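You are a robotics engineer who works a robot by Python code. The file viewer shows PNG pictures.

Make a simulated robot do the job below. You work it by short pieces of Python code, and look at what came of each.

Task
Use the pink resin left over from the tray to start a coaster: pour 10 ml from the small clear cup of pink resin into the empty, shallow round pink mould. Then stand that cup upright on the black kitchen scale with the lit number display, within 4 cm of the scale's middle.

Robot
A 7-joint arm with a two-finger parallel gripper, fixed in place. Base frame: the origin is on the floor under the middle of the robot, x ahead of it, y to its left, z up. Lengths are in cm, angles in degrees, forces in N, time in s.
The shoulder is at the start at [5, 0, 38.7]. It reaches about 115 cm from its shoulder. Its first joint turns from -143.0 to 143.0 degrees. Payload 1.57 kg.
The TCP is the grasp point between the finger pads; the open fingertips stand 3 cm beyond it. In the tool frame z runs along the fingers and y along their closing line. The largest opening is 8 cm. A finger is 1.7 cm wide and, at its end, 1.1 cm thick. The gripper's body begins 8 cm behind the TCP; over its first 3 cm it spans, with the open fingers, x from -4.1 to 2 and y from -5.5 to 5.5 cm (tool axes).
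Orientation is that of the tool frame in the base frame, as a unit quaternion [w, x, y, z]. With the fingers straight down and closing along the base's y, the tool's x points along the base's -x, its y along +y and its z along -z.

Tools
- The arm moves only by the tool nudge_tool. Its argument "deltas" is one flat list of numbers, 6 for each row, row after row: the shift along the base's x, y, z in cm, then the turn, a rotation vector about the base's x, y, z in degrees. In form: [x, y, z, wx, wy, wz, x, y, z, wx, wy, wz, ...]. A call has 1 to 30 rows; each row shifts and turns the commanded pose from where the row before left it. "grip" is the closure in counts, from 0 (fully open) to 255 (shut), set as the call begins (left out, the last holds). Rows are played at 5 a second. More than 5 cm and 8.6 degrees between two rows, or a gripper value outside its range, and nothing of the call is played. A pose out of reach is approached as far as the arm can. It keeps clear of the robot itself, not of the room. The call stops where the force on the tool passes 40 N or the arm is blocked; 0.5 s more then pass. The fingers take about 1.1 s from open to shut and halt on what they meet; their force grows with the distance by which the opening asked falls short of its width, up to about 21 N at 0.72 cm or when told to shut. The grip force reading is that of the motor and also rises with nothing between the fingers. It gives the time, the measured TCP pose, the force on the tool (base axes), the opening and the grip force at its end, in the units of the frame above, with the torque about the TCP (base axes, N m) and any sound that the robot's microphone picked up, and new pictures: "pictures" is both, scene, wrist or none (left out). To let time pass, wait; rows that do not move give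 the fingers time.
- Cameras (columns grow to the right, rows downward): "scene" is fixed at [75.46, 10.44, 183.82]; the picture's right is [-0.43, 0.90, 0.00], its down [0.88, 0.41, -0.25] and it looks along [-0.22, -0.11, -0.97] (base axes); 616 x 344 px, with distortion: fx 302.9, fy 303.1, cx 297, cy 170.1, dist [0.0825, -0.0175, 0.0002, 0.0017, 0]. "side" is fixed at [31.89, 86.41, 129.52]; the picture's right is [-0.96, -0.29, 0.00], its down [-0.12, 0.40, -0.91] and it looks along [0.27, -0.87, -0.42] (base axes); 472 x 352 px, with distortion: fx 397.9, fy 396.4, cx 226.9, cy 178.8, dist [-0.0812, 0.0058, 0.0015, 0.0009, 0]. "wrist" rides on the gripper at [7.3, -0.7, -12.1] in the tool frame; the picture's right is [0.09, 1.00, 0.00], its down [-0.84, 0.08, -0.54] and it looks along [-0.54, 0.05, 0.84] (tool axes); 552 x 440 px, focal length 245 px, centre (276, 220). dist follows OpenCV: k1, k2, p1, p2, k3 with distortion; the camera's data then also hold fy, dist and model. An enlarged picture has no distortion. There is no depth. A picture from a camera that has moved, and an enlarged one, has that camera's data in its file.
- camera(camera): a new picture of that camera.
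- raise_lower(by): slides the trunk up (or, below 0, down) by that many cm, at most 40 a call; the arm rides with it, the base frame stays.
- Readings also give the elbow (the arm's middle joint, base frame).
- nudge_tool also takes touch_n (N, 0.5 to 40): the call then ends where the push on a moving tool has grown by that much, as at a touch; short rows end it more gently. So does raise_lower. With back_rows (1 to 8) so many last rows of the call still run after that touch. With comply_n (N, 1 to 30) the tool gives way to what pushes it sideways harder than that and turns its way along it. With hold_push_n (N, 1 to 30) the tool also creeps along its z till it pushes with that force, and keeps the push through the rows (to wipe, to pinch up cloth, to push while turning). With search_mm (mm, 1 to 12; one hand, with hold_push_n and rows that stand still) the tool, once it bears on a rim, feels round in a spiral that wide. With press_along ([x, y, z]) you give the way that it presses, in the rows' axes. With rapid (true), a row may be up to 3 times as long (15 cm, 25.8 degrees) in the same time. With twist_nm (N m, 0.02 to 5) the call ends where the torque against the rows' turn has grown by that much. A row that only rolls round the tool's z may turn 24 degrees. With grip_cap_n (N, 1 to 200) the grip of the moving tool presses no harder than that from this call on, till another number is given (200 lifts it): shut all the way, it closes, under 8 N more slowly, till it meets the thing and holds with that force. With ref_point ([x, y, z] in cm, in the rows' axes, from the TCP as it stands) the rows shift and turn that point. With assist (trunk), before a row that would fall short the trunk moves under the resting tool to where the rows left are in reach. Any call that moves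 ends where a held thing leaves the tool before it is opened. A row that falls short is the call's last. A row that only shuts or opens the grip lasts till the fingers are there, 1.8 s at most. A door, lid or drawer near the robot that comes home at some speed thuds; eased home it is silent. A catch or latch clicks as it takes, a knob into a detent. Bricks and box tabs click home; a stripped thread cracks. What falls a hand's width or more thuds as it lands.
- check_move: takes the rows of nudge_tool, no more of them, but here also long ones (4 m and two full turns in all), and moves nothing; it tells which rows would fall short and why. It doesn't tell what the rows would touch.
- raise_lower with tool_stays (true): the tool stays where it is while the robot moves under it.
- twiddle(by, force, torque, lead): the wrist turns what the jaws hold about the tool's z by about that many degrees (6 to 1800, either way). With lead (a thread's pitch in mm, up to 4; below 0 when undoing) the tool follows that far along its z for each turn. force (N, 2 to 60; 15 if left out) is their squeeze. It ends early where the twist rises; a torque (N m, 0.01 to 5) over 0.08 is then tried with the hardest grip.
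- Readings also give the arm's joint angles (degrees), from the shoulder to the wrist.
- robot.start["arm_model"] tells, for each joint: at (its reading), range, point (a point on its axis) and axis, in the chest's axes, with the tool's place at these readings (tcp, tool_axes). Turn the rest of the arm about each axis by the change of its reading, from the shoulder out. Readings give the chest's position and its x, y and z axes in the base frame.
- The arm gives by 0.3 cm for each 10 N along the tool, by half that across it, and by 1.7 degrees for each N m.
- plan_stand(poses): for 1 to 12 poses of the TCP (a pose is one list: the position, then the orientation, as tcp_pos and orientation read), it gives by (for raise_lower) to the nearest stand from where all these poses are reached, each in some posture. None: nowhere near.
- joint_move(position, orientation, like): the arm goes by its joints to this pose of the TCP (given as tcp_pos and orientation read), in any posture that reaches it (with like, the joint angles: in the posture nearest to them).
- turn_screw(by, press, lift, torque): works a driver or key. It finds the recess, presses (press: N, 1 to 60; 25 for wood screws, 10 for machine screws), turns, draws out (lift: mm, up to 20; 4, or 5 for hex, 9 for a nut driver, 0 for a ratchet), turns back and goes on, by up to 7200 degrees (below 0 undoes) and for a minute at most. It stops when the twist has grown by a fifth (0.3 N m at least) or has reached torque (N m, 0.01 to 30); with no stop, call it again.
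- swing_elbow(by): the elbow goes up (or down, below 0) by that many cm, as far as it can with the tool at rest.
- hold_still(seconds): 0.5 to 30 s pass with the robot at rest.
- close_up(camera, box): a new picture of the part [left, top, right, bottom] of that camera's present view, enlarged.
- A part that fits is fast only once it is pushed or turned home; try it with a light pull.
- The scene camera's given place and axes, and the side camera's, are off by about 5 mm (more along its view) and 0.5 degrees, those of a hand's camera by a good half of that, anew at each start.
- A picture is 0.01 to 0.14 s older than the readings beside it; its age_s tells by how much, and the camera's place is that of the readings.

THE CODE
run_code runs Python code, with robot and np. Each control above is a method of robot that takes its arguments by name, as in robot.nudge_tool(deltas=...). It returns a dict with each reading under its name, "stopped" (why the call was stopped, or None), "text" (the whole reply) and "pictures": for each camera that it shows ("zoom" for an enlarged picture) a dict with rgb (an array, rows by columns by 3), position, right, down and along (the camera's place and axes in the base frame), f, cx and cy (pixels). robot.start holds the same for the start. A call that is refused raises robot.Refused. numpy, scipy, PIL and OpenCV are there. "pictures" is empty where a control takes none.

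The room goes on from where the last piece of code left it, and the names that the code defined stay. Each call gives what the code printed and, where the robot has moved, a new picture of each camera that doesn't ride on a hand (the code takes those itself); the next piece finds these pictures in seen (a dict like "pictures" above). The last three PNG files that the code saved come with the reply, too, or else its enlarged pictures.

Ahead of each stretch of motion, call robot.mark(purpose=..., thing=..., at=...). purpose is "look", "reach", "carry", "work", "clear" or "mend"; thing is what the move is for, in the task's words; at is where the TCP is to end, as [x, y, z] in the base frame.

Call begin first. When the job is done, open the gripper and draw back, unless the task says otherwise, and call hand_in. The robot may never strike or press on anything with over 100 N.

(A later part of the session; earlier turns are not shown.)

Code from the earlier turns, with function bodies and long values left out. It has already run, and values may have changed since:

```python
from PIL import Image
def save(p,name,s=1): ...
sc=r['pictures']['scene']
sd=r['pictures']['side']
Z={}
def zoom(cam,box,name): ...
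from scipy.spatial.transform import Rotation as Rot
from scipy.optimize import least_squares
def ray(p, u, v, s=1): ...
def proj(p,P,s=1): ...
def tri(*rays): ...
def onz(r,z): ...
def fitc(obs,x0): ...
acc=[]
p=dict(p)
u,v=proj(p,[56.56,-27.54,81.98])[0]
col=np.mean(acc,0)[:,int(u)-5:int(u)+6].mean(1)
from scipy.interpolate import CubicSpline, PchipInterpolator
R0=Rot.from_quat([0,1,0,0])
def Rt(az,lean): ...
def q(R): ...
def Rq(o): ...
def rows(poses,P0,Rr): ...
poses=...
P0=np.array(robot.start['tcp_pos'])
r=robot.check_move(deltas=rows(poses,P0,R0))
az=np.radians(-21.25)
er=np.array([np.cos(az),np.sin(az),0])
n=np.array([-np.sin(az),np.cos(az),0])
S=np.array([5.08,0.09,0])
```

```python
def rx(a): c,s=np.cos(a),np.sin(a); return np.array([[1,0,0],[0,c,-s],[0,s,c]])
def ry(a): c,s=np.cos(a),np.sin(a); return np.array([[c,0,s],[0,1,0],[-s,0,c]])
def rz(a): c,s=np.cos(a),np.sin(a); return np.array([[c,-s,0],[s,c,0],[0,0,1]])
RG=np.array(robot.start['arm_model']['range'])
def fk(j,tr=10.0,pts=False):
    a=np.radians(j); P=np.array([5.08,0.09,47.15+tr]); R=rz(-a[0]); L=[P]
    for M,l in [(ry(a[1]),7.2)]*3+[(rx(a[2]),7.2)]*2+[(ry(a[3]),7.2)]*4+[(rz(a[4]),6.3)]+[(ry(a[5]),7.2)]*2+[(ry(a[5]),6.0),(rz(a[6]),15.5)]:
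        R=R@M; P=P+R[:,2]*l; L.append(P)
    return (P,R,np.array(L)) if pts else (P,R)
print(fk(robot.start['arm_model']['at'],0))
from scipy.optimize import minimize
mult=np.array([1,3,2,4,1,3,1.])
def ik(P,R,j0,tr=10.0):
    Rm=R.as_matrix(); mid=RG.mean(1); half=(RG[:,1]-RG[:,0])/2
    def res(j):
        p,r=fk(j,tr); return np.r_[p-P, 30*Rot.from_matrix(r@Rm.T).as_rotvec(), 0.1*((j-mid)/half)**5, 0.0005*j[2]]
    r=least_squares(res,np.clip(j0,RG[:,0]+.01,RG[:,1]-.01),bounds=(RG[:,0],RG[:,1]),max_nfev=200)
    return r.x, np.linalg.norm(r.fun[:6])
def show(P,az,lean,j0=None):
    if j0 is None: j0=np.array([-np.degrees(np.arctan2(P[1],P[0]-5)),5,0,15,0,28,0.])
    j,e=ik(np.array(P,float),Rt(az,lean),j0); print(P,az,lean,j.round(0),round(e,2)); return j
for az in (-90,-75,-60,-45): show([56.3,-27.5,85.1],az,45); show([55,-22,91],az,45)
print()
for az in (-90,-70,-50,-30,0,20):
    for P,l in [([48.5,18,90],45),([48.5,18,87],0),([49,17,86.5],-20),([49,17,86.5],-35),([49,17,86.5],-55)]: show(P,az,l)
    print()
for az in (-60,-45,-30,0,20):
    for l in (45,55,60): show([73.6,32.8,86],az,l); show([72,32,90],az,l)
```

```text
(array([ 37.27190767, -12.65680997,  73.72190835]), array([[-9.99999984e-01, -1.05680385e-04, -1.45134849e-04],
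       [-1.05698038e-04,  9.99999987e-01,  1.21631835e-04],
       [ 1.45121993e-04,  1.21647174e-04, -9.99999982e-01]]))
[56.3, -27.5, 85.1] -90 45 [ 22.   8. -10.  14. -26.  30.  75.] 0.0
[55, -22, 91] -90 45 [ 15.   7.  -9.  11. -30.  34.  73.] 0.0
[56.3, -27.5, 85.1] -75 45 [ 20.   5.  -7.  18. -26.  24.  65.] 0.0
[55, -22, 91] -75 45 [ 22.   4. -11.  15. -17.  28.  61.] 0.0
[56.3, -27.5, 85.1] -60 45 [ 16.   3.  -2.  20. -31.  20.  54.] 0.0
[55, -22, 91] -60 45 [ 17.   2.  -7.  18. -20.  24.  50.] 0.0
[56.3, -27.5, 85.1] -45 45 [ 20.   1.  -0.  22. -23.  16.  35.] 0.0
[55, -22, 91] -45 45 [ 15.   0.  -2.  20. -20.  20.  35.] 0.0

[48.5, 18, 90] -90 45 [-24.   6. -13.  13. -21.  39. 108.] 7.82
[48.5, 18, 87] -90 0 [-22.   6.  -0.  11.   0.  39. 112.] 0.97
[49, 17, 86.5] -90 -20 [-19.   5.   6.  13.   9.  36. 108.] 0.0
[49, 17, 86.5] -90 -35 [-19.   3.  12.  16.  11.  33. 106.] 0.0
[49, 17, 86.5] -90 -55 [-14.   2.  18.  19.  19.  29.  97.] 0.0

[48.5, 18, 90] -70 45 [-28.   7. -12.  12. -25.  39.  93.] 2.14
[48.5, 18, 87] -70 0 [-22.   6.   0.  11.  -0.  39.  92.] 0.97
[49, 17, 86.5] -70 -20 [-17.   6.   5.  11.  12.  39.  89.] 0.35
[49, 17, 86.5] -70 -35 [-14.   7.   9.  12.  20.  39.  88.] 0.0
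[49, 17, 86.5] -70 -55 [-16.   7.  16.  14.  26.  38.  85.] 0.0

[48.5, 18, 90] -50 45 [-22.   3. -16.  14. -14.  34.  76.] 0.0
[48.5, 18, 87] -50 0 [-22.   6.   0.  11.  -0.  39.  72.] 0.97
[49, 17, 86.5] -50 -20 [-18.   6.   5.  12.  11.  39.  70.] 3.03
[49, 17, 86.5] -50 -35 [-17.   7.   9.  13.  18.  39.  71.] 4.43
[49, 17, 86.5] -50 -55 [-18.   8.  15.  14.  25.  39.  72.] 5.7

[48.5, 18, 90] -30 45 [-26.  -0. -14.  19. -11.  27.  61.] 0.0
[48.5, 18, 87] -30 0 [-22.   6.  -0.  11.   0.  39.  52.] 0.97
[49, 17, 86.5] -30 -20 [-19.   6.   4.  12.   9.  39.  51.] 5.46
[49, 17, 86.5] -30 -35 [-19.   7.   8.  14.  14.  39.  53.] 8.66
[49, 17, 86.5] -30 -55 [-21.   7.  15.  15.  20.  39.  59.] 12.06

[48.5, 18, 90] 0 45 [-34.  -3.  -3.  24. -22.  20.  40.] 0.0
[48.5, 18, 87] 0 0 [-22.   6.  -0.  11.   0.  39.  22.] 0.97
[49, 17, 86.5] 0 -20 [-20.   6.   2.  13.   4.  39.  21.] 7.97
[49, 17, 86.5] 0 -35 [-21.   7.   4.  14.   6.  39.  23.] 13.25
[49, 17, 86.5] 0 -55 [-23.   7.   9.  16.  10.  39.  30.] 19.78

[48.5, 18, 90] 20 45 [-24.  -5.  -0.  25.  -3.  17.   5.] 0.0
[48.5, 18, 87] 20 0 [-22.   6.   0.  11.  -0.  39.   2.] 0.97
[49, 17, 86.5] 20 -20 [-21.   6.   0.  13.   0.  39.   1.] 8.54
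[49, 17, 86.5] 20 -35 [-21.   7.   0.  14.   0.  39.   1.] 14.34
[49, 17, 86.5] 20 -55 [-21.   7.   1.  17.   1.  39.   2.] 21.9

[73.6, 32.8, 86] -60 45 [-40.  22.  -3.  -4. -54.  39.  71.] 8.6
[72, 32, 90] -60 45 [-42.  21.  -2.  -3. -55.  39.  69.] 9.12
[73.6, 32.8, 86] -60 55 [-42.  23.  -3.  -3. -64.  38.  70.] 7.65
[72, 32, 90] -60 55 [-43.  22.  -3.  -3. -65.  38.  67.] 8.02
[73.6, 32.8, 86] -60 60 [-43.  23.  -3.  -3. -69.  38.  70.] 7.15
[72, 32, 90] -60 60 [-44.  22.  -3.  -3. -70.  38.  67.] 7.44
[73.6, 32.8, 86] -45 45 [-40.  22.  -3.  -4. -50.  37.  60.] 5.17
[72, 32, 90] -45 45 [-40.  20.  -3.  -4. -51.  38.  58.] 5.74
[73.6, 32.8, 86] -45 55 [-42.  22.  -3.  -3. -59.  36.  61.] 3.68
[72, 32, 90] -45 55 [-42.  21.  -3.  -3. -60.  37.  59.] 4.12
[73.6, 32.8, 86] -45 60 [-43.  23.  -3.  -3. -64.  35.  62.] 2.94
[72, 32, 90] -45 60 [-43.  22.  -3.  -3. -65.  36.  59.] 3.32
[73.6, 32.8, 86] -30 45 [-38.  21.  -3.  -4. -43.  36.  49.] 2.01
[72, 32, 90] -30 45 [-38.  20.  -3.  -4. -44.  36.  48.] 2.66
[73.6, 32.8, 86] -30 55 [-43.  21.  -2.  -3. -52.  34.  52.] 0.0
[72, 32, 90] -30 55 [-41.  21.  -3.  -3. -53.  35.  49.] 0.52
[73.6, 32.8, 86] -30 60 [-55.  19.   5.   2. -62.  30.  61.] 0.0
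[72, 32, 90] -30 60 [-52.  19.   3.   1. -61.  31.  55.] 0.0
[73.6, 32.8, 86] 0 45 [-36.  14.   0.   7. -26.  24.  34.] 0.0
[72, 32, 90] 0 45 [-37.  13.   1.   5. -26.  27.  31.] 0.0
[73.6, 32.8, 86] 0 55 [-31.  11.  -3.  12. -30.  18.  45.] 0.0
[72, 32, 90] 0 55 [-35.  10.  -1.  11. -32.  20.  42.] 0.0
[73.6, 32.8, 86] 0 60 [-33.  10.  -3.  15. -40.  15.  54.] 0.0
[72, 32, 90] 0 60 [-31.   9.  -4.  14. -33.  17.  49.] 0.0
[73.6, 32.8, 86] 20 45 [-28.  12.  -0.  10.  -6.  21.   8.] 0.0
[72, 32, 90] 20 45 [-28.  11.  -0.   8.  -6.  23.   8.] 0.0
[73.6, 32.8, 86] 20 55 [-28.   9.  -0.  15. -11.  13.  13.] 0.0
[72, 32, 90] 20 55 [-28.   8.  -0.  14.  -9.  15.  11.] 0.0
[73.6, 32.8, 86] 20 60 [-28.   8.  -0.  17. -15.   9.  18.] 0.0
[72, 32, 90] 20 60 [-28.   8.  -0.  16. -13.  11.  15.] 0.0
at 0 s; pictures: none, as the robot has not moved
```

```python
def dirv(az): return np.array([np.cos(np.radians(az)),np.sin(np.radians(az)),0])
UP=np.array([0,0,1.])
def pourpose(th,L,az,daz,lean=45,off=np.array([0,0,-0.5])):
    d=dirv(daz); T=Rot.from_rotvec(np.cross(UP,d)*np.radians(th))
    return np.array(L)+T.apply(-2.7*d+off), T*Rt(az,lean)
for az,daz in [(-40,-70),(-45,-75),(-40,-80)]:
    j=np.array([-22,3,-10,15,-10,30,60.])
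    for th,lz in [(0,89),(20,87),(35,86),(50,85),(65,84.2),(80,84),(95,84),(110,84)]:
        P,R=pourpose(th,[49,17,lz],az,daz); j,e=ik(P,R,j); print(az,daz,th,P.round(1),j.round(0),round(e,2),'cam',(P+R.apply([7.3,-.7,-12.1])).round(1),'tips',[(P+R.apply([0,s*3.8,3])).round(1) for s in(-1,1)])
def path(keys,n,ease=True):
    # keys: list of (P,R); smooth spline, n rows
    Ps=np.array([k[0] for k in keys],float); Rb=keys[0][1]
    rv=np.array([(k[1]*Rb.inv()).as_rotvec(degrees=True) for k in keys])
    s=np.r_[0,np.cumsum(np.sqrt((np.diff(Ps,axis=0)**2).sum(1)+(0.25*np.diff(rv,axis=0)).__pow__(2).sum(1)))]
    f=PchipInterpolator(s,np.c_[Ps,rv])
    t=np.arange(1,n+1)/n
    if ease: t=0.25*t+0.75*(1-np.cos(np.pi*t))/2
    X=f(t*s[-1]); return [(x[:3],Rot.from_rotvec(x[3:],degrees=True)*Rb) for x in X]
Rg=Rt(-70,45); G=np.array([56.4,-27.5,85.2]); PG=G-8*Rg.apply([0,0,1])
def slerp(A,B,t): return Rot.from_rotvec((B*A.inv()).as_rotvec()*t)*A
keys=[(P0+[0,0,10],R0),([39.5,-13.2,87.5],slerp(R0,Rg,.15)),([47,-17,91],slerp(R0,Rg,.58)),(PG,Rg)]
j=np.array(robot.start['arm_model']['at'])
for P,R in path(keys,18):
    j,e=ik(P,R,j); print(P.round(1),j.round(0),round(e,2))
```

```text
-40 -70 0 [48.1 19.5 88.5] [-25.   2. -16.  17. -11.  30.  71.] 0.0 cam [37.1 27.8 91.9] tips [array([47.3, 15.3, 86.4]), array([52.1, 21.1, 86.4])]
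-40 -70 20 [48.1 19.5 87.5] [-25.   1.  -9.  17.  -5.  29.  72.] 0.0 cam [37.8 26.1 94.6] tips [array([46.9, 16.2, 84.2]), array([51.9, 21.8, 85.5])]
-40 -70 35 [48.1 19.3 87.1] [-24.   1.  -3.  18.  -2.  29.  72.] 0.0 cam [38.6 23.8 96.5] tips [array([46.7, 16.9, 83.3]), array([51.8, 22. , 85.4])]
-40 -70 50 [48.3 19.  86.7] [-23.   1.   3.  18.   2.  28.  71.] 0.0 cam [39.6 21.  97.8] tips [array([46.4, 17.5, 82.5]), array([51.8, 22. , 85.4])]
-40 -70 65 [48.5 18.5 86.4] [-20.   0.   9.  19.   7.  27.  69.] 0.0 cam [40.8 17.6 98.3] tips [array([46.2, 18.1, 82.2]), array([51.9, 21.8, 85.6])]
-40 -70 80 [48.7 17.9 86.6] [-17.   1.  14.  20.  12.  27.  66.] 0.0 cam [42.1 14.1 98.5] tips [array([46.1, 18.5, 82.5]), array([52. , 21.4, 86.3])]
-40 -70 95 [48.9 17.2 86.7] [-11.   1.  17.  21.  22.  27.  61.] 0.0 cam [43.4 10.6 97.9] tips [array([46. , 18.8, 83.2]), array([52.3, 20.7, 87. ])]
-40 -70 110 [49.2 16.6 86.7] [-4.  3. 19. 23. 33. 27. 55.] 0.0 cam [44.6  7.3 96.4] tips [array([45.9, 18.9, 83.9]), array([52.6, 19.9, 87.5])]
-45 -75 0 [48.3 19.6 88.5] [-24.   3. -16.  16. -12.  32.  75.] 0.0 cam [38.1 28.8 91.9] tips [array([47.1, 15.4, 86.4]), array([52.5, 20.8, 86.4])]
-45 -75 20 [48.3 19.6 87.5] [-24.   2.  -9.  16.  -6.  31.  77.] 0.0 cam [38.6 27.  94.6] tips [array([46.9, 16.3, 84.2]), array([52.3, 21.5, 85.5])]
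-45 -75 35 [48.4 19.4 87.1] [-24.   1.  -4.  17.  -2.  29.  77.] 0.0 cam [39.2 24.7 96.5] tips [array([46.7, 17.1, 83.3]), array([52.2, 21.8, 85.4])]
-45 -75 50 [48.5 19.  86.7] [-23.   1.   2.  18.   2.  28.  77.] 0.0 cam [40.  21.8 97.8] tips [array([46.5, 17.7, 82.5]), array([52.2, 21.8, 85.4])]
-45 -75 65 [48.6 18.5 86.4] [-19.   0.   7.  20.   7.  26.  74.] 0.0 cam [40.9 18.3 98.3] tips [array([46.3, 18.3, 82.2]), array([52.3, 21.5, 85.6])]
-45 -75 80 [48.8 17.9 86.6] [-14.   0.  12.  21.  15.  25.  69.] 0.0 cam [41.9 14.7 98.5] tips [array([46.2, 18.7, 82.5]), array([52.4, 21.1, 86.3])]
-45 -75 95 [48.9 17.3 86.7] [-8.  1. 15. 22. 25. 25. 62.] 0.0 cam [42.9 11.1 97.9] tips [array([46.1, 19. , 83.2]), array([52.6, 20.4, 87. ])]
-45 -75 110 [49.1 16.6 86.7] [-1.  2. 18. 24. 36. 25. 54.] 0.0 cam [43.8  7.7 96.4] tips [array([46.1, 19.1, 83.9]), array([52.8, 19.6, 87.5])]
-40 -80 0 [48.5 19.7 88.5] [-25.   2. -16.  17. -11.  30.  71.] 0.0 cam [37.6 27.9 91.9] tips [array([47.7, 15.4, 86.4]), array([52.6, 21.2, 86.4])]
-40 -80 20 [48.5 19.7 87.5] [-25.   1.  -9.  18.  -6.  28.  74.] 0.0 cam [37.9 26.2 94.1] tips [array([47.5, 16.3, 84.1]), array([52.5, 21.9, 85.7])]
-40 -80 35 [48.6 19.5 87.1] [-25.  -0.  -4.  19.  -3.  26.  75.] 0.0 cam [38.3 24.  95.7] tips [array([47.4, 17.1, 83.1]), array([52.4, 22.1, 85.9])]
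-40 -80 50 [48.6 19.1 86.7] [-21.  -1.   1.  21.   4.  24.  73.] 0.0 cam [38.7 21.3 96.6] tips [array([47.3, 17.8, 82.3]), array([52.5, 21.9, 86. ])]
-40 -80 65 [48.7 18.6 86.4] [-13.  -2.   4.  23.  17.  22.  65.] 0.0 cam [39.3 18.1 97. ] tips [array([47.2, 18.5, 81.9]), array([52.5, 21.5, 86.3])]
-40 -80 80 [48.8 17.9 86.6] [-5. -2.  7. 24. 31. 21. 55.] 0.0 cam [39.9 14.8 97.1] tips [array([47.1, 19. , 82.2]), array([52.7, 20.9, 87. ])]
-40 -80 95 [49.  17.3 86.7] [ 1. -1. 11. 26. 41. 21. 46.] 0.0 cam [40.5 11.4 96.5] tips [array([47. , 19.4, 82.9]), array([52.8, 20. , 87.7])]
-40 -80 110 [49.1 16.6 86.7] [ 6. -0. 16. 28. 48. 21. 38.] 0.0 cam [41.   8.4 95. ] tips [array([47. , 19.6, 83.6]), array([53. , 19. , 88.2])]
[ 37.4 -12.8  84.3] [ 22.  -1.  -0.  19.  -0.  35. -21.] 0.0
[ 37.8 -12.8  85. ] [ 22.  -1.  -0.  19.  -0.  35. -19.] 0.0
[ 38.3 -12.9  86. ] [ 21.  -1.  -0.  18.  -0.  35. -16.] 0.0
[ 39.  -13.1  87. ] [ 21.  -1.  -1.  18.  -0.  35. -13.] 0.0
[ 39.9 -13.3  87.8] [ 21.  -1.  -1.  17.  -0.  35. -10.] 0.0
[ 41.  -13.7  88.7] [21. -1. -2. 17. -0. 34. -5.] 0.0
[ 42.3 -14.4  89.5] [22. -1. -3. 17. -0. 33. -0.] 0.0
[ 43.8 -15.1  90.2] [22. -0. -4. 17. -1. 32.  5.] 0.0
[ 45.3 -16.   90.8] [23. -0. -5. 17. -1. 31. 11.] 0.0
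[ 46.8 -16.9  91. ] [23. -0. -6. 17. -2. 30. 17.] 0.0
[ 48.2 -17.7  91. ] [23.  0. -7. 17. -3. 29. 24.] 0.0
[ 49.5 -18.6  91. ] [23.  1. -8. 17. -5. 28. 30.] 0.0
[ 50.7 -19.4  91. ] [22.  1. -9. 17. -8. 27. 36.] 0.0
[ 51.8 -20.2  91. ] [ 22.   2.  -9.  17. -10.  27.  42.] 0.0
[ 52.8 -20.9  90.9] [ 21.   2. -10.  17. -12.  27.  47.] 0.0
[ 53.5 -21.5  90.9] [ 21.   2. -10.  17. -14.  26.  52.] 0.0
[ 54.1 -21.9  90.9] [ 21.   3. -10.  16. -16.  26.  55.] 0.0
[ 54.5 -22.2  90.9] [ 21.   3. -10.  16. -17.  26.  57.] 0.0
at 0 s; pictures: none, as the robot has not moved
```

```python
robot.mark(purpose='reach',thing='small clear cup of pink resin',at=[float(v) for v in G])
r=robot.raise_lower(by=10); print(r['text'])
CP=np.array(r['tcp_pos'],float); CR=R0
def go(poses,**kw):
    global CP,CR,last
    d=rows(poses,CP,CR)
    c=robot.check_move(deltas=d)
    if 'row' in str(c.get('would fall short','')) and 'no' != str(c.get('would fall short',''))[:2]:
        print('CHECK:',c['text']); return None
    last=robot.nudge_tool(deltas=d,**kw); print(last['text'])
    if last['stopped']: CP=np.array(last['tcp_pos'],float); CR=Rq(last['orientation'])
    else: CP=np.array(poses[-1][0],float); CR=poses[-1][1]
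    print('err',(np.array(last['tcp_pos'])-CP).round(2),(Rq(last['orientation'])*CR.inv()).as_rotvec(degrees=True).round(2))
    return last
if not r['stopped']:
    keys[0]=(CP,R0)
    r=go(path(keys,16),pictures='wrist')
    if r: w1=r['pictures']['wrist']; save(w1,'w1.png',2)
```

```text
time: 1.8
tcp_pos: [37.18, -12.66, 83.83]
orientation: [-0.001, 0.0, 1.0, 0.0]
wrist_force: [1.0, -0.1, 1.1]
wrist_torque: [0.01, -0.02, -0.01]
width: 8.0
grasp_force: 0.0
joint angles: [21.2, -1.0, 0.2, 19.4, -0.4, 35.1, -21.3]
elbow: [14.73, -3.98, 110.09]
trunk travel left (down, up): [-20.7, 0.3]
chest position: [-0.01, 0.21, 57.16]
chest axes: [[1.0, 0.0, -0.0003], [0.0, 1.0, -0.0006], [0.0003, 0.0006, 1.0]]
time: 6.0
tcp_pos: [54.58, -22.41, 90.76]
orientation: [0.314, 0.531, 0.756, -0.221]
wrist_force: [0.0, 0.5, 0.5]
wrist_torque: [0.0, 0.02, 0.01]
width: 8.0
grasp_force: 0.0
joint angles: [40.6, 1.4, -19.4, 14.7, 8.4, 26.3, 47.0]
elbow: [27.06, 5.1, 104.82]
joints allow a turn about the tool's z of: [140.0, -240.0]
trunk travel left (down, up): [-20.7, 0.3]
chest position: [0.04, 0.23, 57.16]
chest axes: [[1.0, 0.0, -0.0011], [0.0, 1.0, -0.0009], [0.0011, 0.0009, 1.0]]
err [ 0.11 -0.23 -0.1 ] [-0.14 -0.01 -0.18]
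at 6 s; pictures: scene, side, w1.png
```

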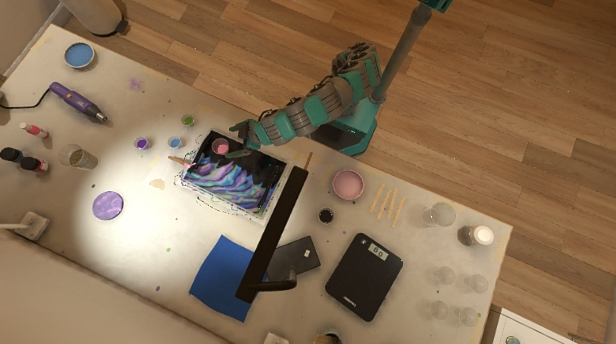

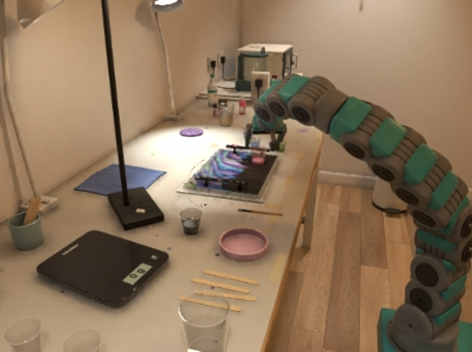

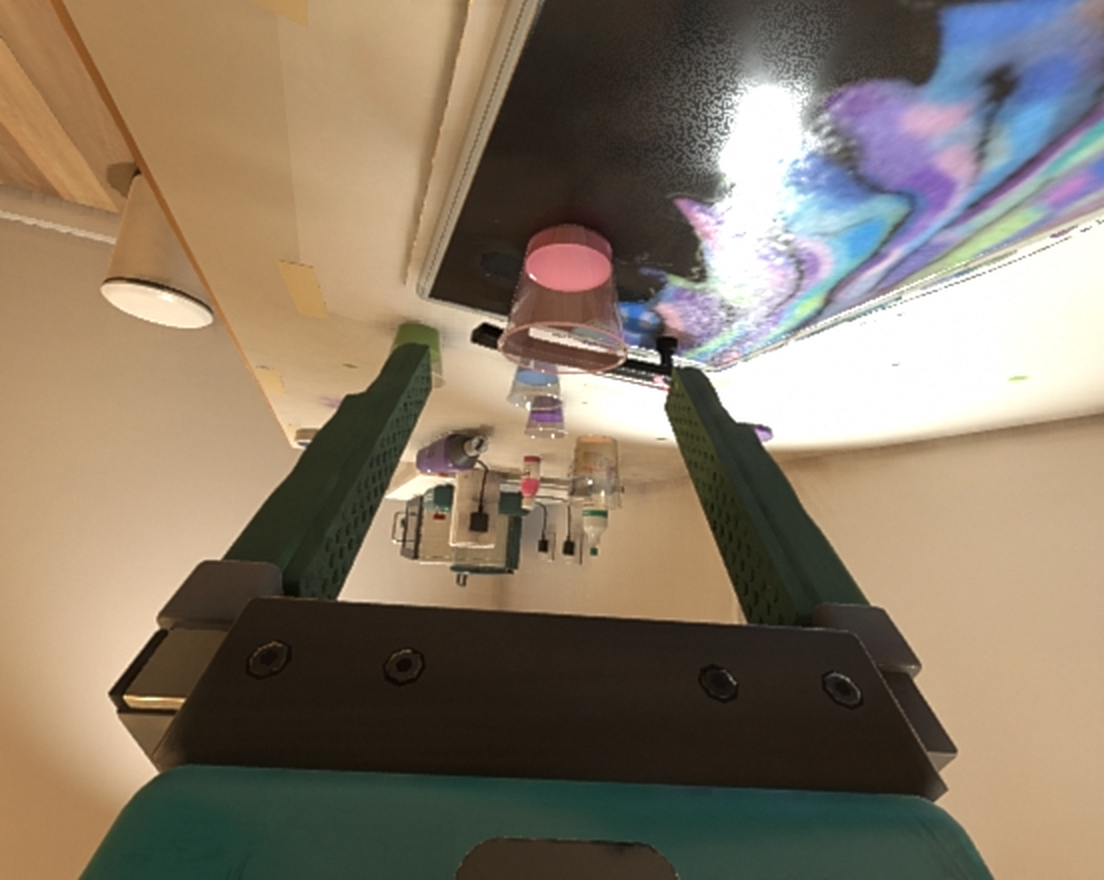

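```python
p=zoom('wrist',[228,106,336,192],'w1z')
zoom('scene',[195,110,297,167],'g_sc')
zoom('side',[225,110,303,168],'g_sd')
```

```text
w1z (440, 552, 3) {'position': array([49.17, -9.68, 94.1 ]), 'right': array([ 0.9135,  0.4014, -0.0663]), 'down': array([ 0.1433, -0.1651,  0.9759]), 'along': array([ 0.3808, -0.9009, -0.2083]), 'f': 1251.7, 'cx': 245.3, 'cy': 582.9, 'age_s': 0.04}
g_sc (346, 616, 3) {'position': array([ 75.46,  10.44, 183.82]), 'right': array([-0.4283,  0.9036,  0.    ]), 'down': array([ 0.8753,  0.4149, -0.2485]), 'along': array([-0.2245, -0.1064, -0.9686]), 'f': 1842.5, 'cx': 615.9, 'cy': 364.5, 'age_s': 0.043}
g_sd (351, 472, 3) {'position': array([ 31.89,  86.41, 129.52]), 'right': array([-0.9559, -0.2936,  0.    ]), 'down': array([-0.1241,  0.404 , -0.9063]), 'along': array([ 0.2661, -0.8663, -0.4227]), 'f': 2378.6, 'cx': 13.0, 'cy': 415.4, 'age_s': 0.043}
at 6 s; pictures: w1z.png, g_sc.png, g_sd.png
```

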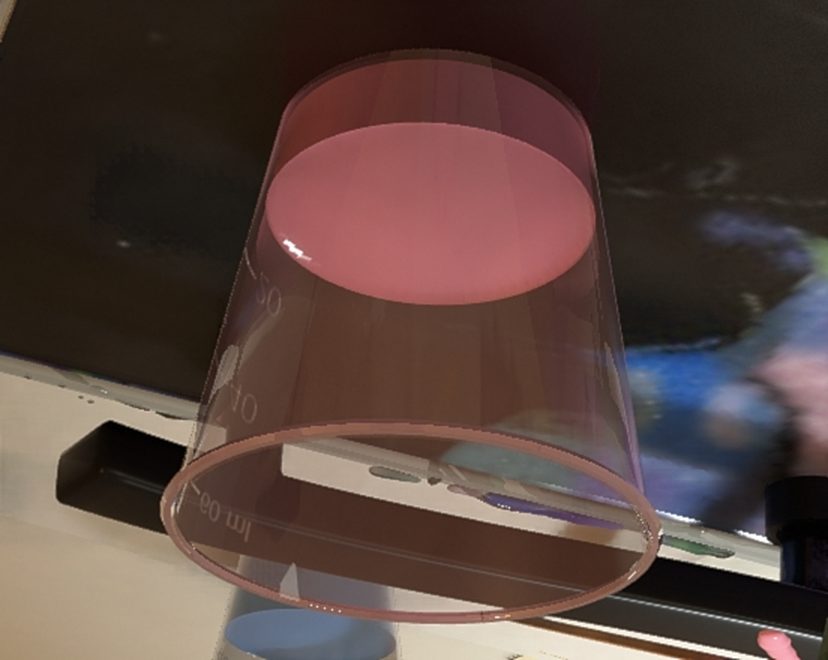

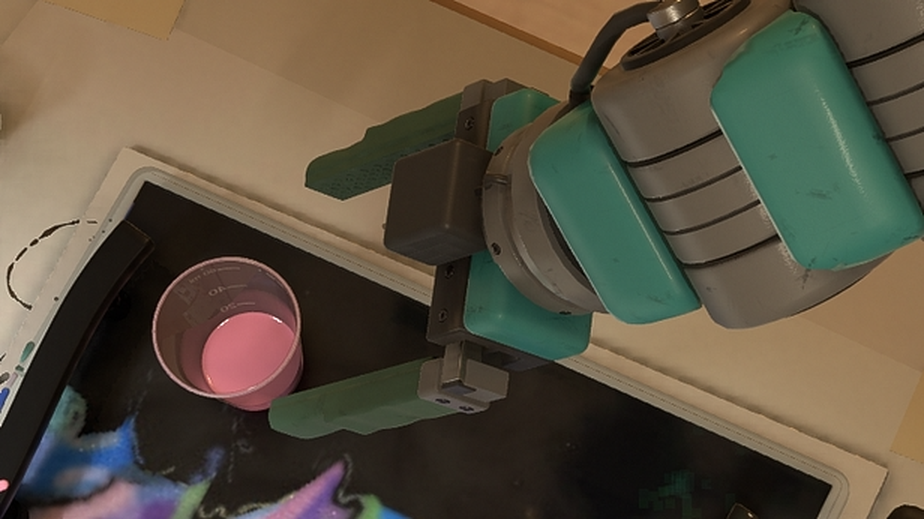

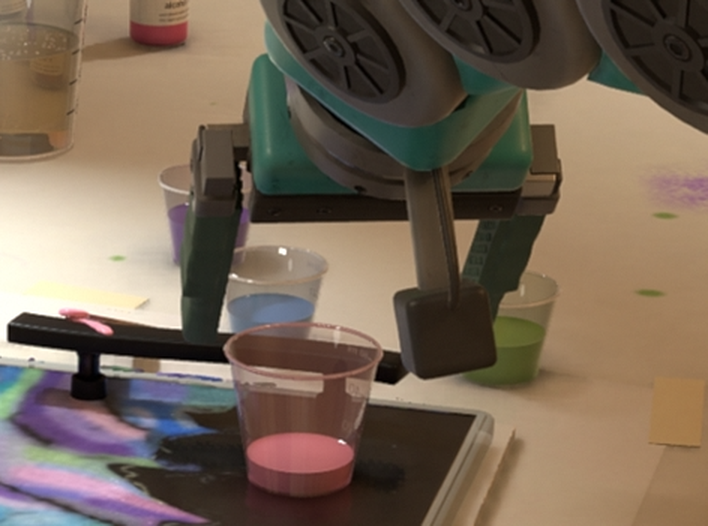

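```python
from PIL import ImageDraw
Pm=np.array(last['tcp_pos']); Rm=Rq(last['orientation'])
def circ(C,r,R=None,n=361):
    th=np.linspace(0,2*np.pi,n); X=np.stack([r*np.cos(th),r*np.sin(th),0*th],-1)
    if R is not None: X=R.apply(X)
    return X+np.array(C)
def cres(p,C,pts,s):
    uv=proj(p,C,s); N=len(uv)-1; out=[]
    for qq in pts:
        qq=np.array(qq,float); j=np.linalg.norm(uv-qq,axis=1).argmin()
        t=uv[(j+1)%N]-uv[(j-1)%N]; t/=np.linalg.norm(t); out.append(t[0]*(qq-uv[j])[1]-t[1]*(qq-uv[j])[0])
    return out
rimp=[(161,508),(400,422),(662,537),(430,623),(230,444),(590,465),(250,590),(600,592)]
liqp=[(265,208),(430,122),(596,218),(435,305),(320,141),(545,152),(320,275),(550,280)]
lbp=[(430,58),(330,80),(530,81),(290,110),(575,118)]
cbp=[(430,48),(330,71),(530,72)]
def res(x):
    return cres(Z['w1z'],circ([x[0],x[1],x[2]],2.75),rimp,1.5)+cres(Z['w1z'],circ([x[0],x[1],x[3]],x[4]),liqp,1.5)+cres(Z['w1z'],circ([x[0],x[1],x[5]],x[6]),lbp,1.5)+cres(Z['w1z'],circ([x[0],x[1],x[7]],x[6]+.05),cbp,1.5)
f=least_squares(res,[56.4,-27.5,85.8,82,1.89,81.1,1.75,81.0],diff_step=1e-5); print(f.x.round(3),f.fun.round(1))
def overlay(p,curves,name,s=1.5):
    im=Image.fromarray(np.asarray(p['rgb']).astype(np.uint8)); im=im.resize((int(im.width*s),int(im.height*s)),Image.LANCZOS); dr=ImageDraw.Draw(im)
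    for c in curves: dr.line([tuple(v) for v in proj(p,c,s)],fill=(255,255,0),width=1)
    im.save(name)
fing=[Pm+Rm.apply([[-.85,s*4,-5],[-.85,s*4,3],[.85,s*4,3],[.85,s*4,-5]]) for s in(-1,1)]
cv=fing+[circ(f.x[:3],2.75)]
overlay(Z['g_sc'],cv,'o1.png'); overlay(Z['g_sd'],cv,'o2.png'); overlay(w1,cv,'o3.png',2)
```

```text
[ 56.953 -27.588  86.072  82.23    1.89   81.4     1.778  81.33 ] [-0.9  1.5  1.3  2.5  0.3 -1.5  1.5 -3.7  0.7 -0.4  0.6  0.6 -0.4  0.
 -0.9 -0.8  0.3 -1.3  0.5  1.4 -0.5  1.4 -1.7 -0. ]
at 6 s; pictures: o1.png, o2.png, o3.png
```

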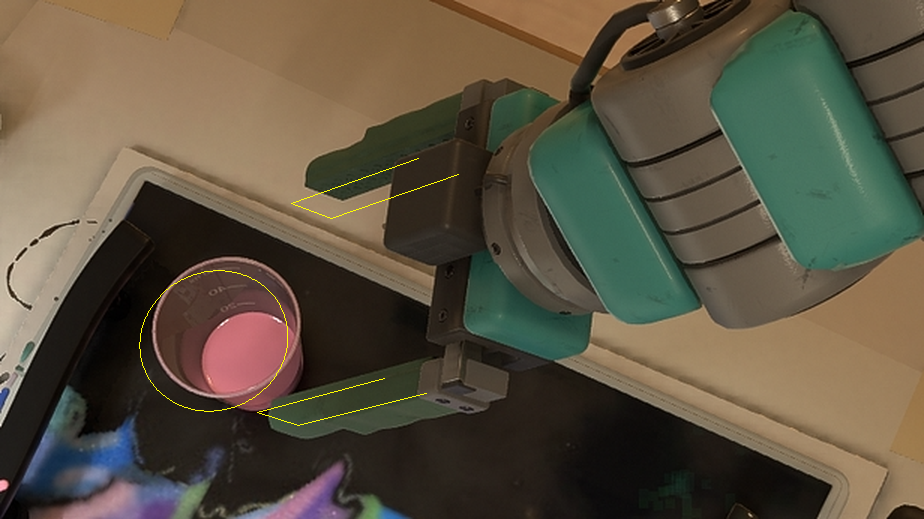

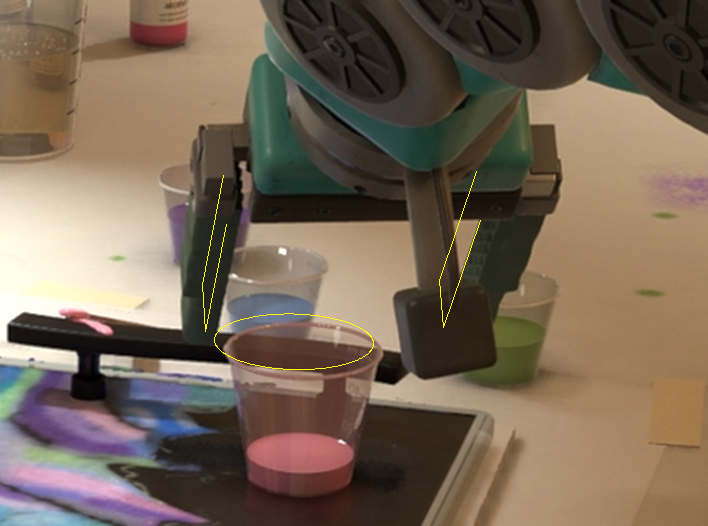

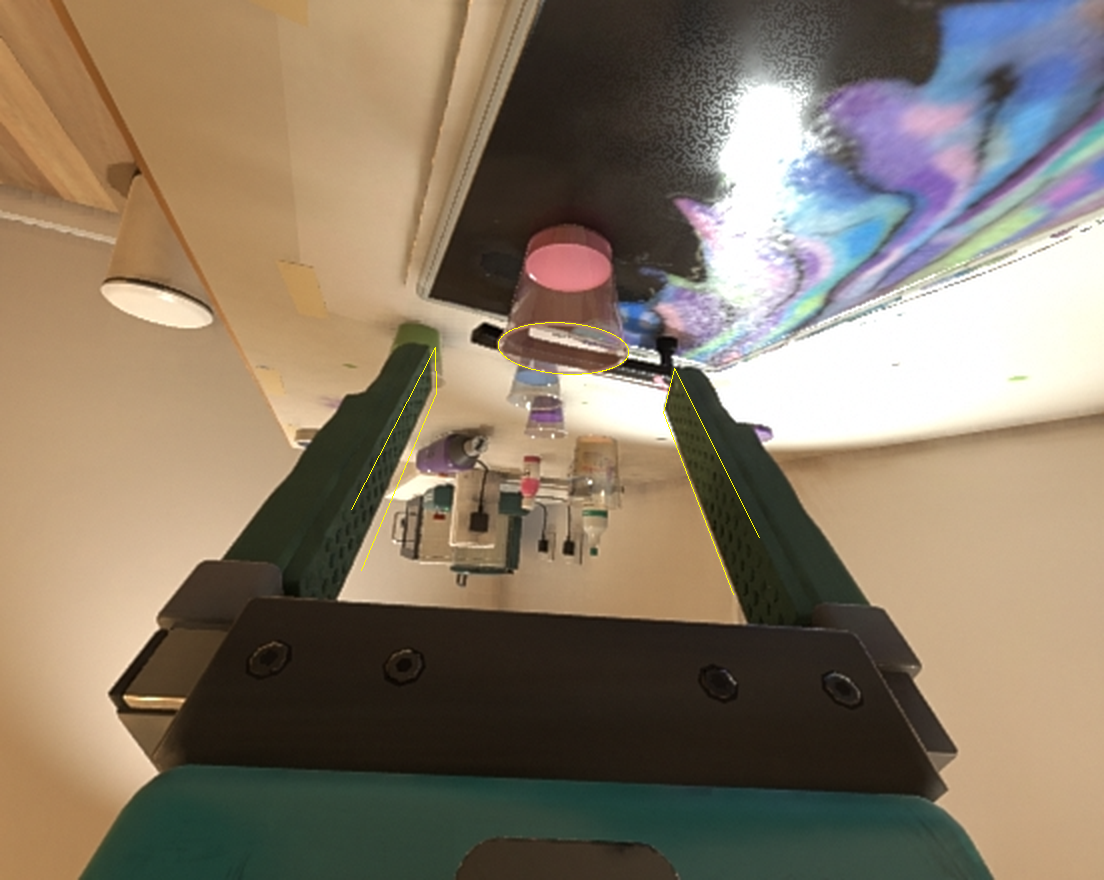

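```python
ERR=np.array([0.11,-0.23,-0.1])
G=np.array([57.1,-27.5,85.55])
robot.mark(purpose='reach',thing='small clear cup of pink resin',at=[float(v) for v in G])
r=go(path([(CP,CR),(G-ERR,Rg)],7),pictures='wrist')
w2=r['pictures']['wrist']; overlay(w2,[circ(f.x[:3],2.75)],'w2.png',2)
if not r['stopped']:
    r=go([(CP,CR)],grip=255,grip_cap_n=6,pictures='wrist'); w3=r['pictures']['wrist']; save(w3,'w3.png',2)
    zoom('scene',[185,115,287,172],'g_sc2')
```

```text
time: 7.8
tcp_pos: [57.01, -27.52, 85.62]
orientation: [0.314, 0.531, 0.756, -0.221]
wrist_force: [-0.2, 0.5, -0.7]
wrist_torque: [0.01, 0.01, -0.01]
width: 8.0
grasp_force: 0.0
joint angles: [41.9, 3.0, -19.6, 16.1, 7.4, 22.8, 47.5]
elbow: [30.09, 1.98, 102.98]
joints allow a turn about the tool's z of: [140.0, -240.0]
trunk travel left (down, up): [-20.7, 0.3]
chest position: [0.06, 0.03, 57.19]
chest axes: [[1.0, 0.0, -0.0014], [0.0, 1.0, -0.0006], [0.0014, 0.0006, 1.0]]
err [ 0.02 -0.25 -0.03] [-0.14 -0.01 -0.18]
time: 10.5
tcp_pos: [57.0, -27.51, 85.64]
orientation: [0.313, 0.53, 0.757, -0.22]
wrist_force: [0.9, 0.0, 1.7]
mean force: [0.08, -0.07, 0.03]
wrist_torque: [0.03, -0.05, -0.04]
width: 5.14
grasp_force: 6.0
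joint angles: [41.9, 3.1, -19.5, 16.0, 7.3, 23.0, 47.4]
elbow: [30.11, 1.83, 102.47]
joints allow a turn about the tool's z of: [140.0, -240.0]
trunk travel left (down, up): [-20.7, 0.3]
chest position: [0.05, 0.03, 57.19]
chest axes: [[1.0, 0.0, -0.0013], [0.0, 1.0, -0.0007], [0.0013, 0.0007, 1.0]]
err [ 0.01 -0.24 -0.01] [-0.01  0.08 -0.03]
g_sc2 (346, 616, 3) {'position': array([ 75.46,  10.44, 183.82]), 'right': array([-0.4283,  0.9036,  0.    ]), 'down': array([ 0.8753,  0.4149, -0.2485]), 'along': array([-0.2245, -0.1064, -0.9686]), 'f': 1846.1, 'cx': 676.7, 'cy': 334.9, 'age_s': 0.022}
at 11 s; pictures: scene, side, w2.png, w3.png, g_sc2.png
```

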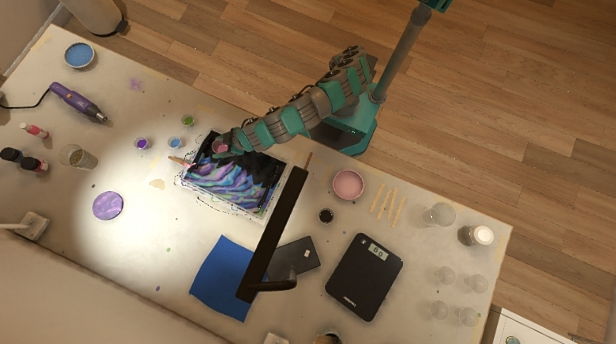

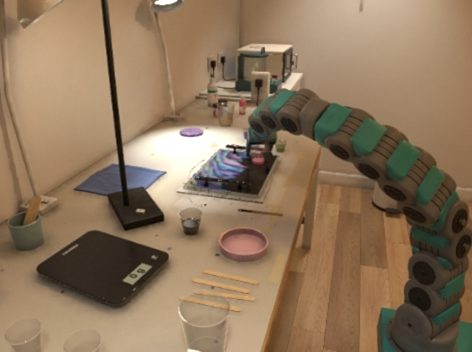

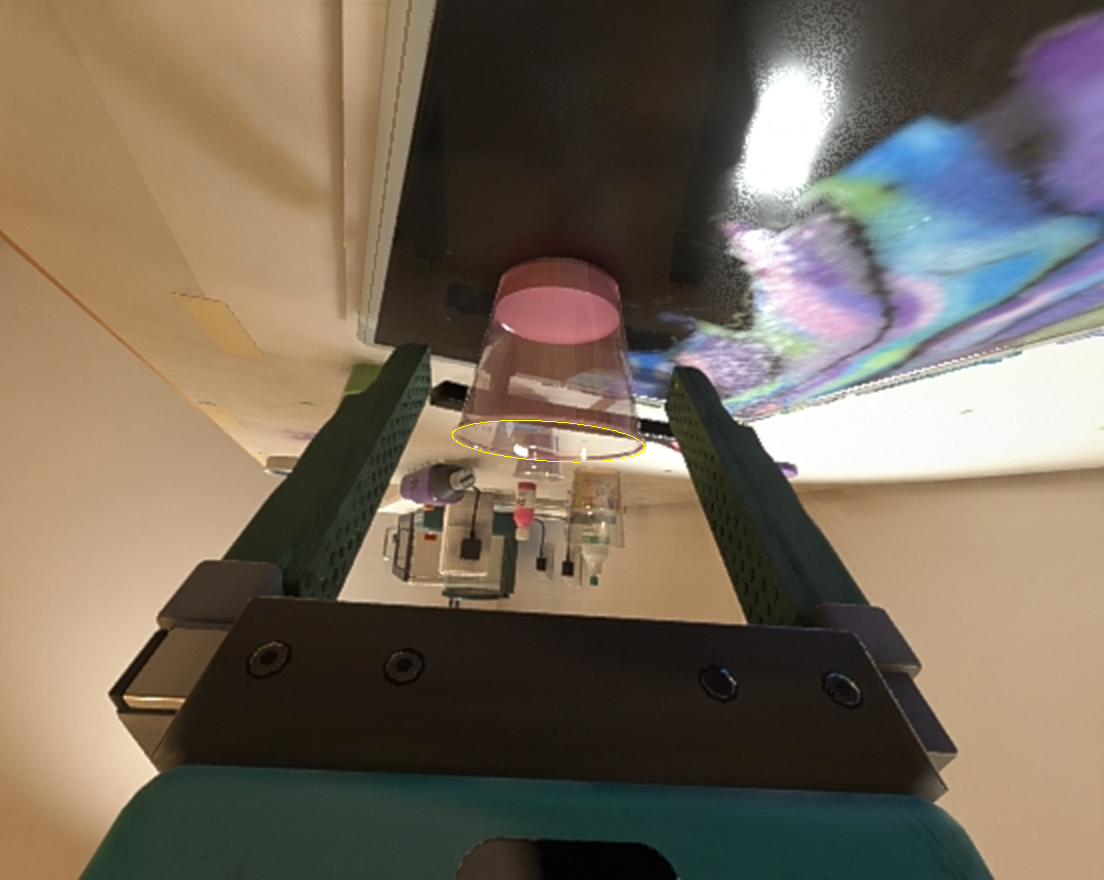

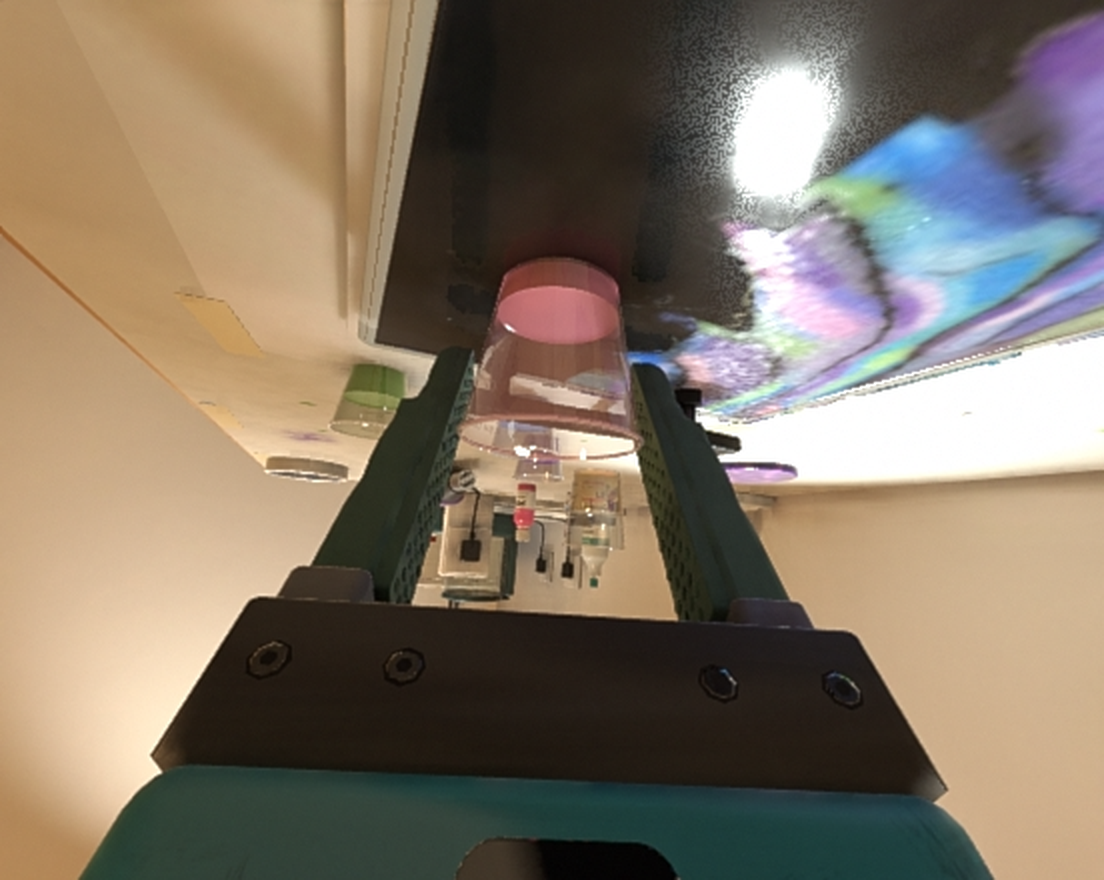

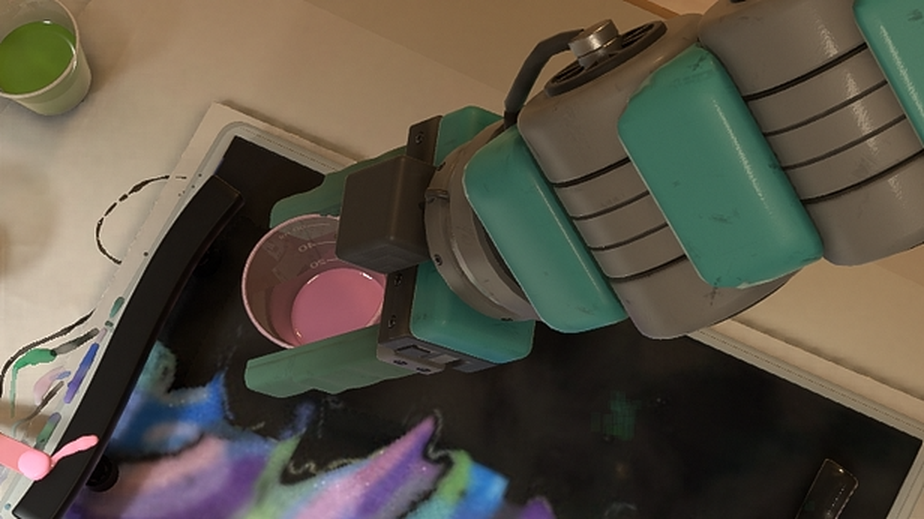

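```python
WB=[205,118,349,233]
zoom('wrist',WB,'h0'); H0=(np.array(last['tcp_pos']),Rq(last['orientation']))
zoom('wrist',[226,150,318,223],'h0b')
MC=np.array([49.65,17.25,82.0])
AZ,DAZ=-40,-70
def lipz(th): return float(np.interp(th,[0,20,35,50,65,80,110],[90,88,86.7,85.7,85.1,84.8,84.5]))
def pp(th): 
    P,R=pourpose(th,[MC[0],MC[1],lipz(th)],AZ,DAZ,off=np.array([0,0,-0.35])); return P-ERR,R
keys=[(CP,CR),(CP+[0,0.3,4],CR),([55.5,-19,92],Rt(-66,45)),([51,5,92],Rt(-48,45)),([49.3,16.5,90.5],Rt(-41,44)),pp(20),pp(42)]
pth=path(keys,30)
d=np.array(rows(pth,CP,CR)).reshape(-1,6); print(np.linalg.norm(d[:,:3],axis=1).round(1),np.linalg.norm(d[:,3:],axis=1).round(1))
print(robot.check_move(deltas=rows(keys[1:]+[pp(t) for t in (50,60,70,80,90,100)],CP,CR))['text'])
```

```text
h0 (440, 552, 3) {'position': array([ 51.7 , -14.75,  89.04]), 'right': array([ 0.9131,  0.4021, -0.0684]), 'down': array([ 0.1476, -0.1695,  0.9744]), 'along': array([ 0.3803, -0.8998, -0.2141]), 'f': 937.0, 'cx': 272.2, 'cy': 390.3, 'age_s': 0.052}
h0b (440, 552, 3) {'position': array([ 51.7 , -14.75,  89.04]), 'right': array([ 0.9131,  0.4021, -0.0684]), 'down': array([ 0.1476, -0.1695,  0.9744]), 'along': array([ 0.3803, -0.8998, -0.2141]), 'f': 1469.4, 'cx': 300.0, 'cy': 421.0, 'age_s': 0.052}
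[0.8 1.1 1.2 1.  1.  1.7 2.4 2.7 2.4 2.5 2.6 2.7 2.8 2.8 2.9 2.9 2.8 2.8
 2.9 2.8 2.4 1.9 1.8 1.4 0.6 0.3 0.2 0.2 0.2 0.1] [0.  0.  0.  0.  0.2 0.7 1.2 1.4 1.4 1.6 1.9 2.1 2.2 2.3 2.3 2.2 2.  1.9
 2.  1.8 1.4 0.8 4.6 7.6 7.  5.7 5.2 4.6 3.7 2.7]
every row is in reach
at 11 s; pictures: scene, side, h0.png, h0b.png
```

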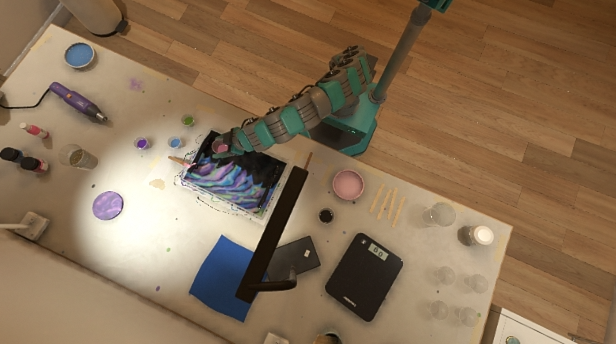

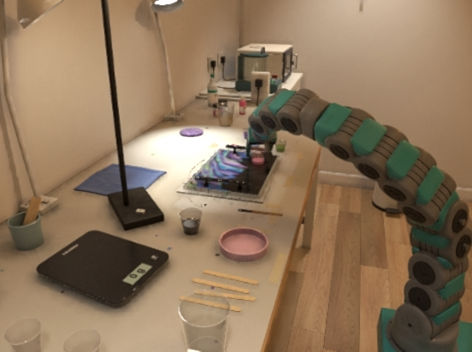

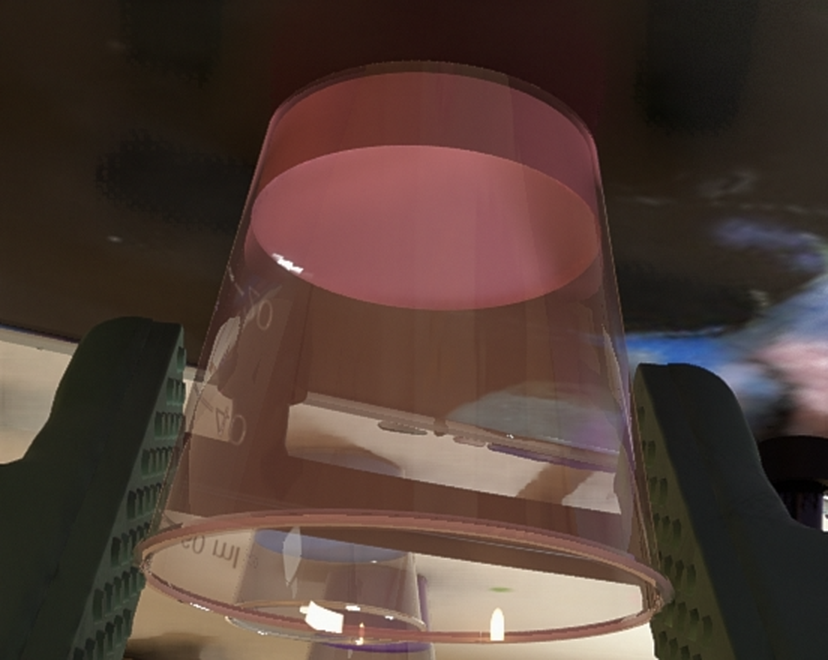

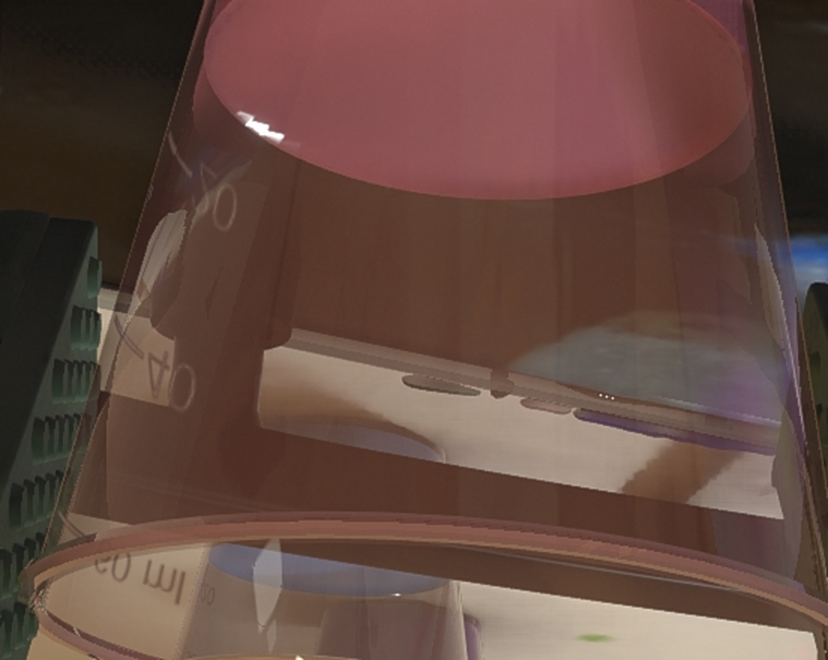

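```python
p=Z['h0']
rimp=[(137,552),(380,510),(672,592),(430,644),(200,522),(600,551),(230,620),(590,633)]
liqp=[(251,215),(410,145),(599,238),(440,309),(310,162),(540,175),(310,282),(550,292)]
lbp=[(425,72),(330,88),(530,91),(285,116),(575,122)]
cbp=[(425,61),(330,78),(530,80)]
def res(x):
    return cres(p,circ([x[0],x[1],x[2]],2.75),rimp,1.5)+cres(p,circ([x[0],x[1],x[3]],x[4]),liqp,1.5)+cres(p,circ([x[0],x[1],x[5]],x[6]),lbp,1.5)+cres(p,circ([x[0],x[1],x[7]],x[6]+.05),cbp,1.5)
f0=least_squares(res,f.x,diff_step=1e-5); print(f0.x.round(3),f0.fun.round(1))
x=f0.x
def oncone(p,uv,s,cx,cy,zb,far=True):
    o,d=ray(p,*uv,s); t=np.arange(5,140,0.002); X=o+t[:,None]*d
    g=np.hypot(X[:,0]-cx,X[:,1]-cy)-(1.80+0.175*(X[:,2]-zb)); i=np.where(np.diff(np.sign(g))!=0)[0]
    return [(round(X[k,2]-zb,2),round(np.degrees(np.arctan2(X[k,1]-cy,X[k,0]-cx)))) for k in i]
for uv in [(195,184),(144,360),(97,540)]: print(oncone(Z['h0b'],uv,1.5,x[0],x[1],x[5]))
for uv in [(467,186),(445,149),(425,111)]: print(oncone(Z['c_sc2'],uv,1.5,56.23,-27.545,81.975-0.85))
```

```text
[ 57.103 -27.712  86.006  82.105   1.875  81.203   1.731  81.126] [-4.3  8.1 -2.2  4.9  3.   0.2  7.2 -1.1  2.1  2.1 -2.5 -0.1 -0.1 -1.5
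  1.  -0.2 -0.9 -2.6  2.6 -0.6  1.8  0.  -3.   2.8]
[(np.float64(2.4), 162), (np.float64(1.5), -139)]
[(np.float64(3.58), 163), (np.float64(2.83), -141)]
[(np.float64(4.74), 162), (np.float64(4.12), -140)]
[(np.float64(16.32), 72), (np.float64(1.56), -141)]
[(np.float64(18.84), 72), (np.float64(2.87), -140)]
[(np.float64(21.2), 72), (np.float64(4.18), -141)]
at 11 s; pictures: none, as the robot has not moved
```

```python
def tilt(th): return Rot.from_rotvec(np.cross(UP,dirv(DAZ))*np.radians(th))
keys=[(CP,CR),(CP+[0,0.3,4],CR),([55.5,-19,92],Rt(-66,45)),([51,5,92],Rt(-48,45)),([49.2,16.5,90.5],tilt(8)*Rt(-41,45)),pp(22),pp(40)]
pth=path(keys,30)
robot.mark(purpose='carry',thing='small clear cup of pink resin to the pink mould',at=[float(v) for v in pp(40)[0]+ERR])
r=go(pth,pictures='wrist'); save(r['pictures']['wrist'],'w.png',2)
zoom('wrist',WB,'h1'); zoom('side',[190,180,300,262],'p_sd')
```

```text
time: 16.9
tcp_pos: [48.77, 19.61, 87.8]
orientation: [0.134, 0.396, 0.901, 0.116]
wrist_force: [-0.2, 0.7, 0.3]
wrist_torque: [0.02, -0.02, 0.04]
width: 5.13
grasp_force: 5.6
joint angles: [8.2, -0.5, -15.5, 15.6, 38.3, 31.6, 55.6]
elbow: [16.53, 13.44, 107.4]
joints allow a turn about the tool's z of: [130.0, -250.0]
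trunk travel left (down, up): [-20.7, 0.3]
chest position: [0.01, 0.07, 57.37]
chest axes: [[1.0, 0.0, -0.0007], [0.0, 1.0, -0.0018], [0.0007, 0.0018, 1.0]]
err [ 0.01 -0.02 -0.13] [-0.31  0.22  0.14]
h1 (440, 552, 3) {'position': array([39.55, 23.4 , 98.02]), 'right': array([0.6207, 0.724 , 0.301 ]), 'down': array([ 0.4152, -0.6291,  0.6571]), 'along': array([ 0.6651, -0.2829, -0.6911]), 'f': 937.0, 'cx': 272.2, 'cy': 390.3, 'age_s': 0.051}
p_sd (351, 472, 3) {'position': array([ 31.89,  86.41, 129.52]), 'right': array([-0.9559, -0.2936,  0.    ]), 'down': array([-0.1241,  0.404 , -0.9063]), 'along': array([ 0.2661, -0.8663, -0.4227]), 'f': 1687.9, 'cx': 158.6, 'cy': -5.3, 'age_s': 0.021}
at 17 s; pictures: scene, side, w.png, h1.png, p_sd.png
```

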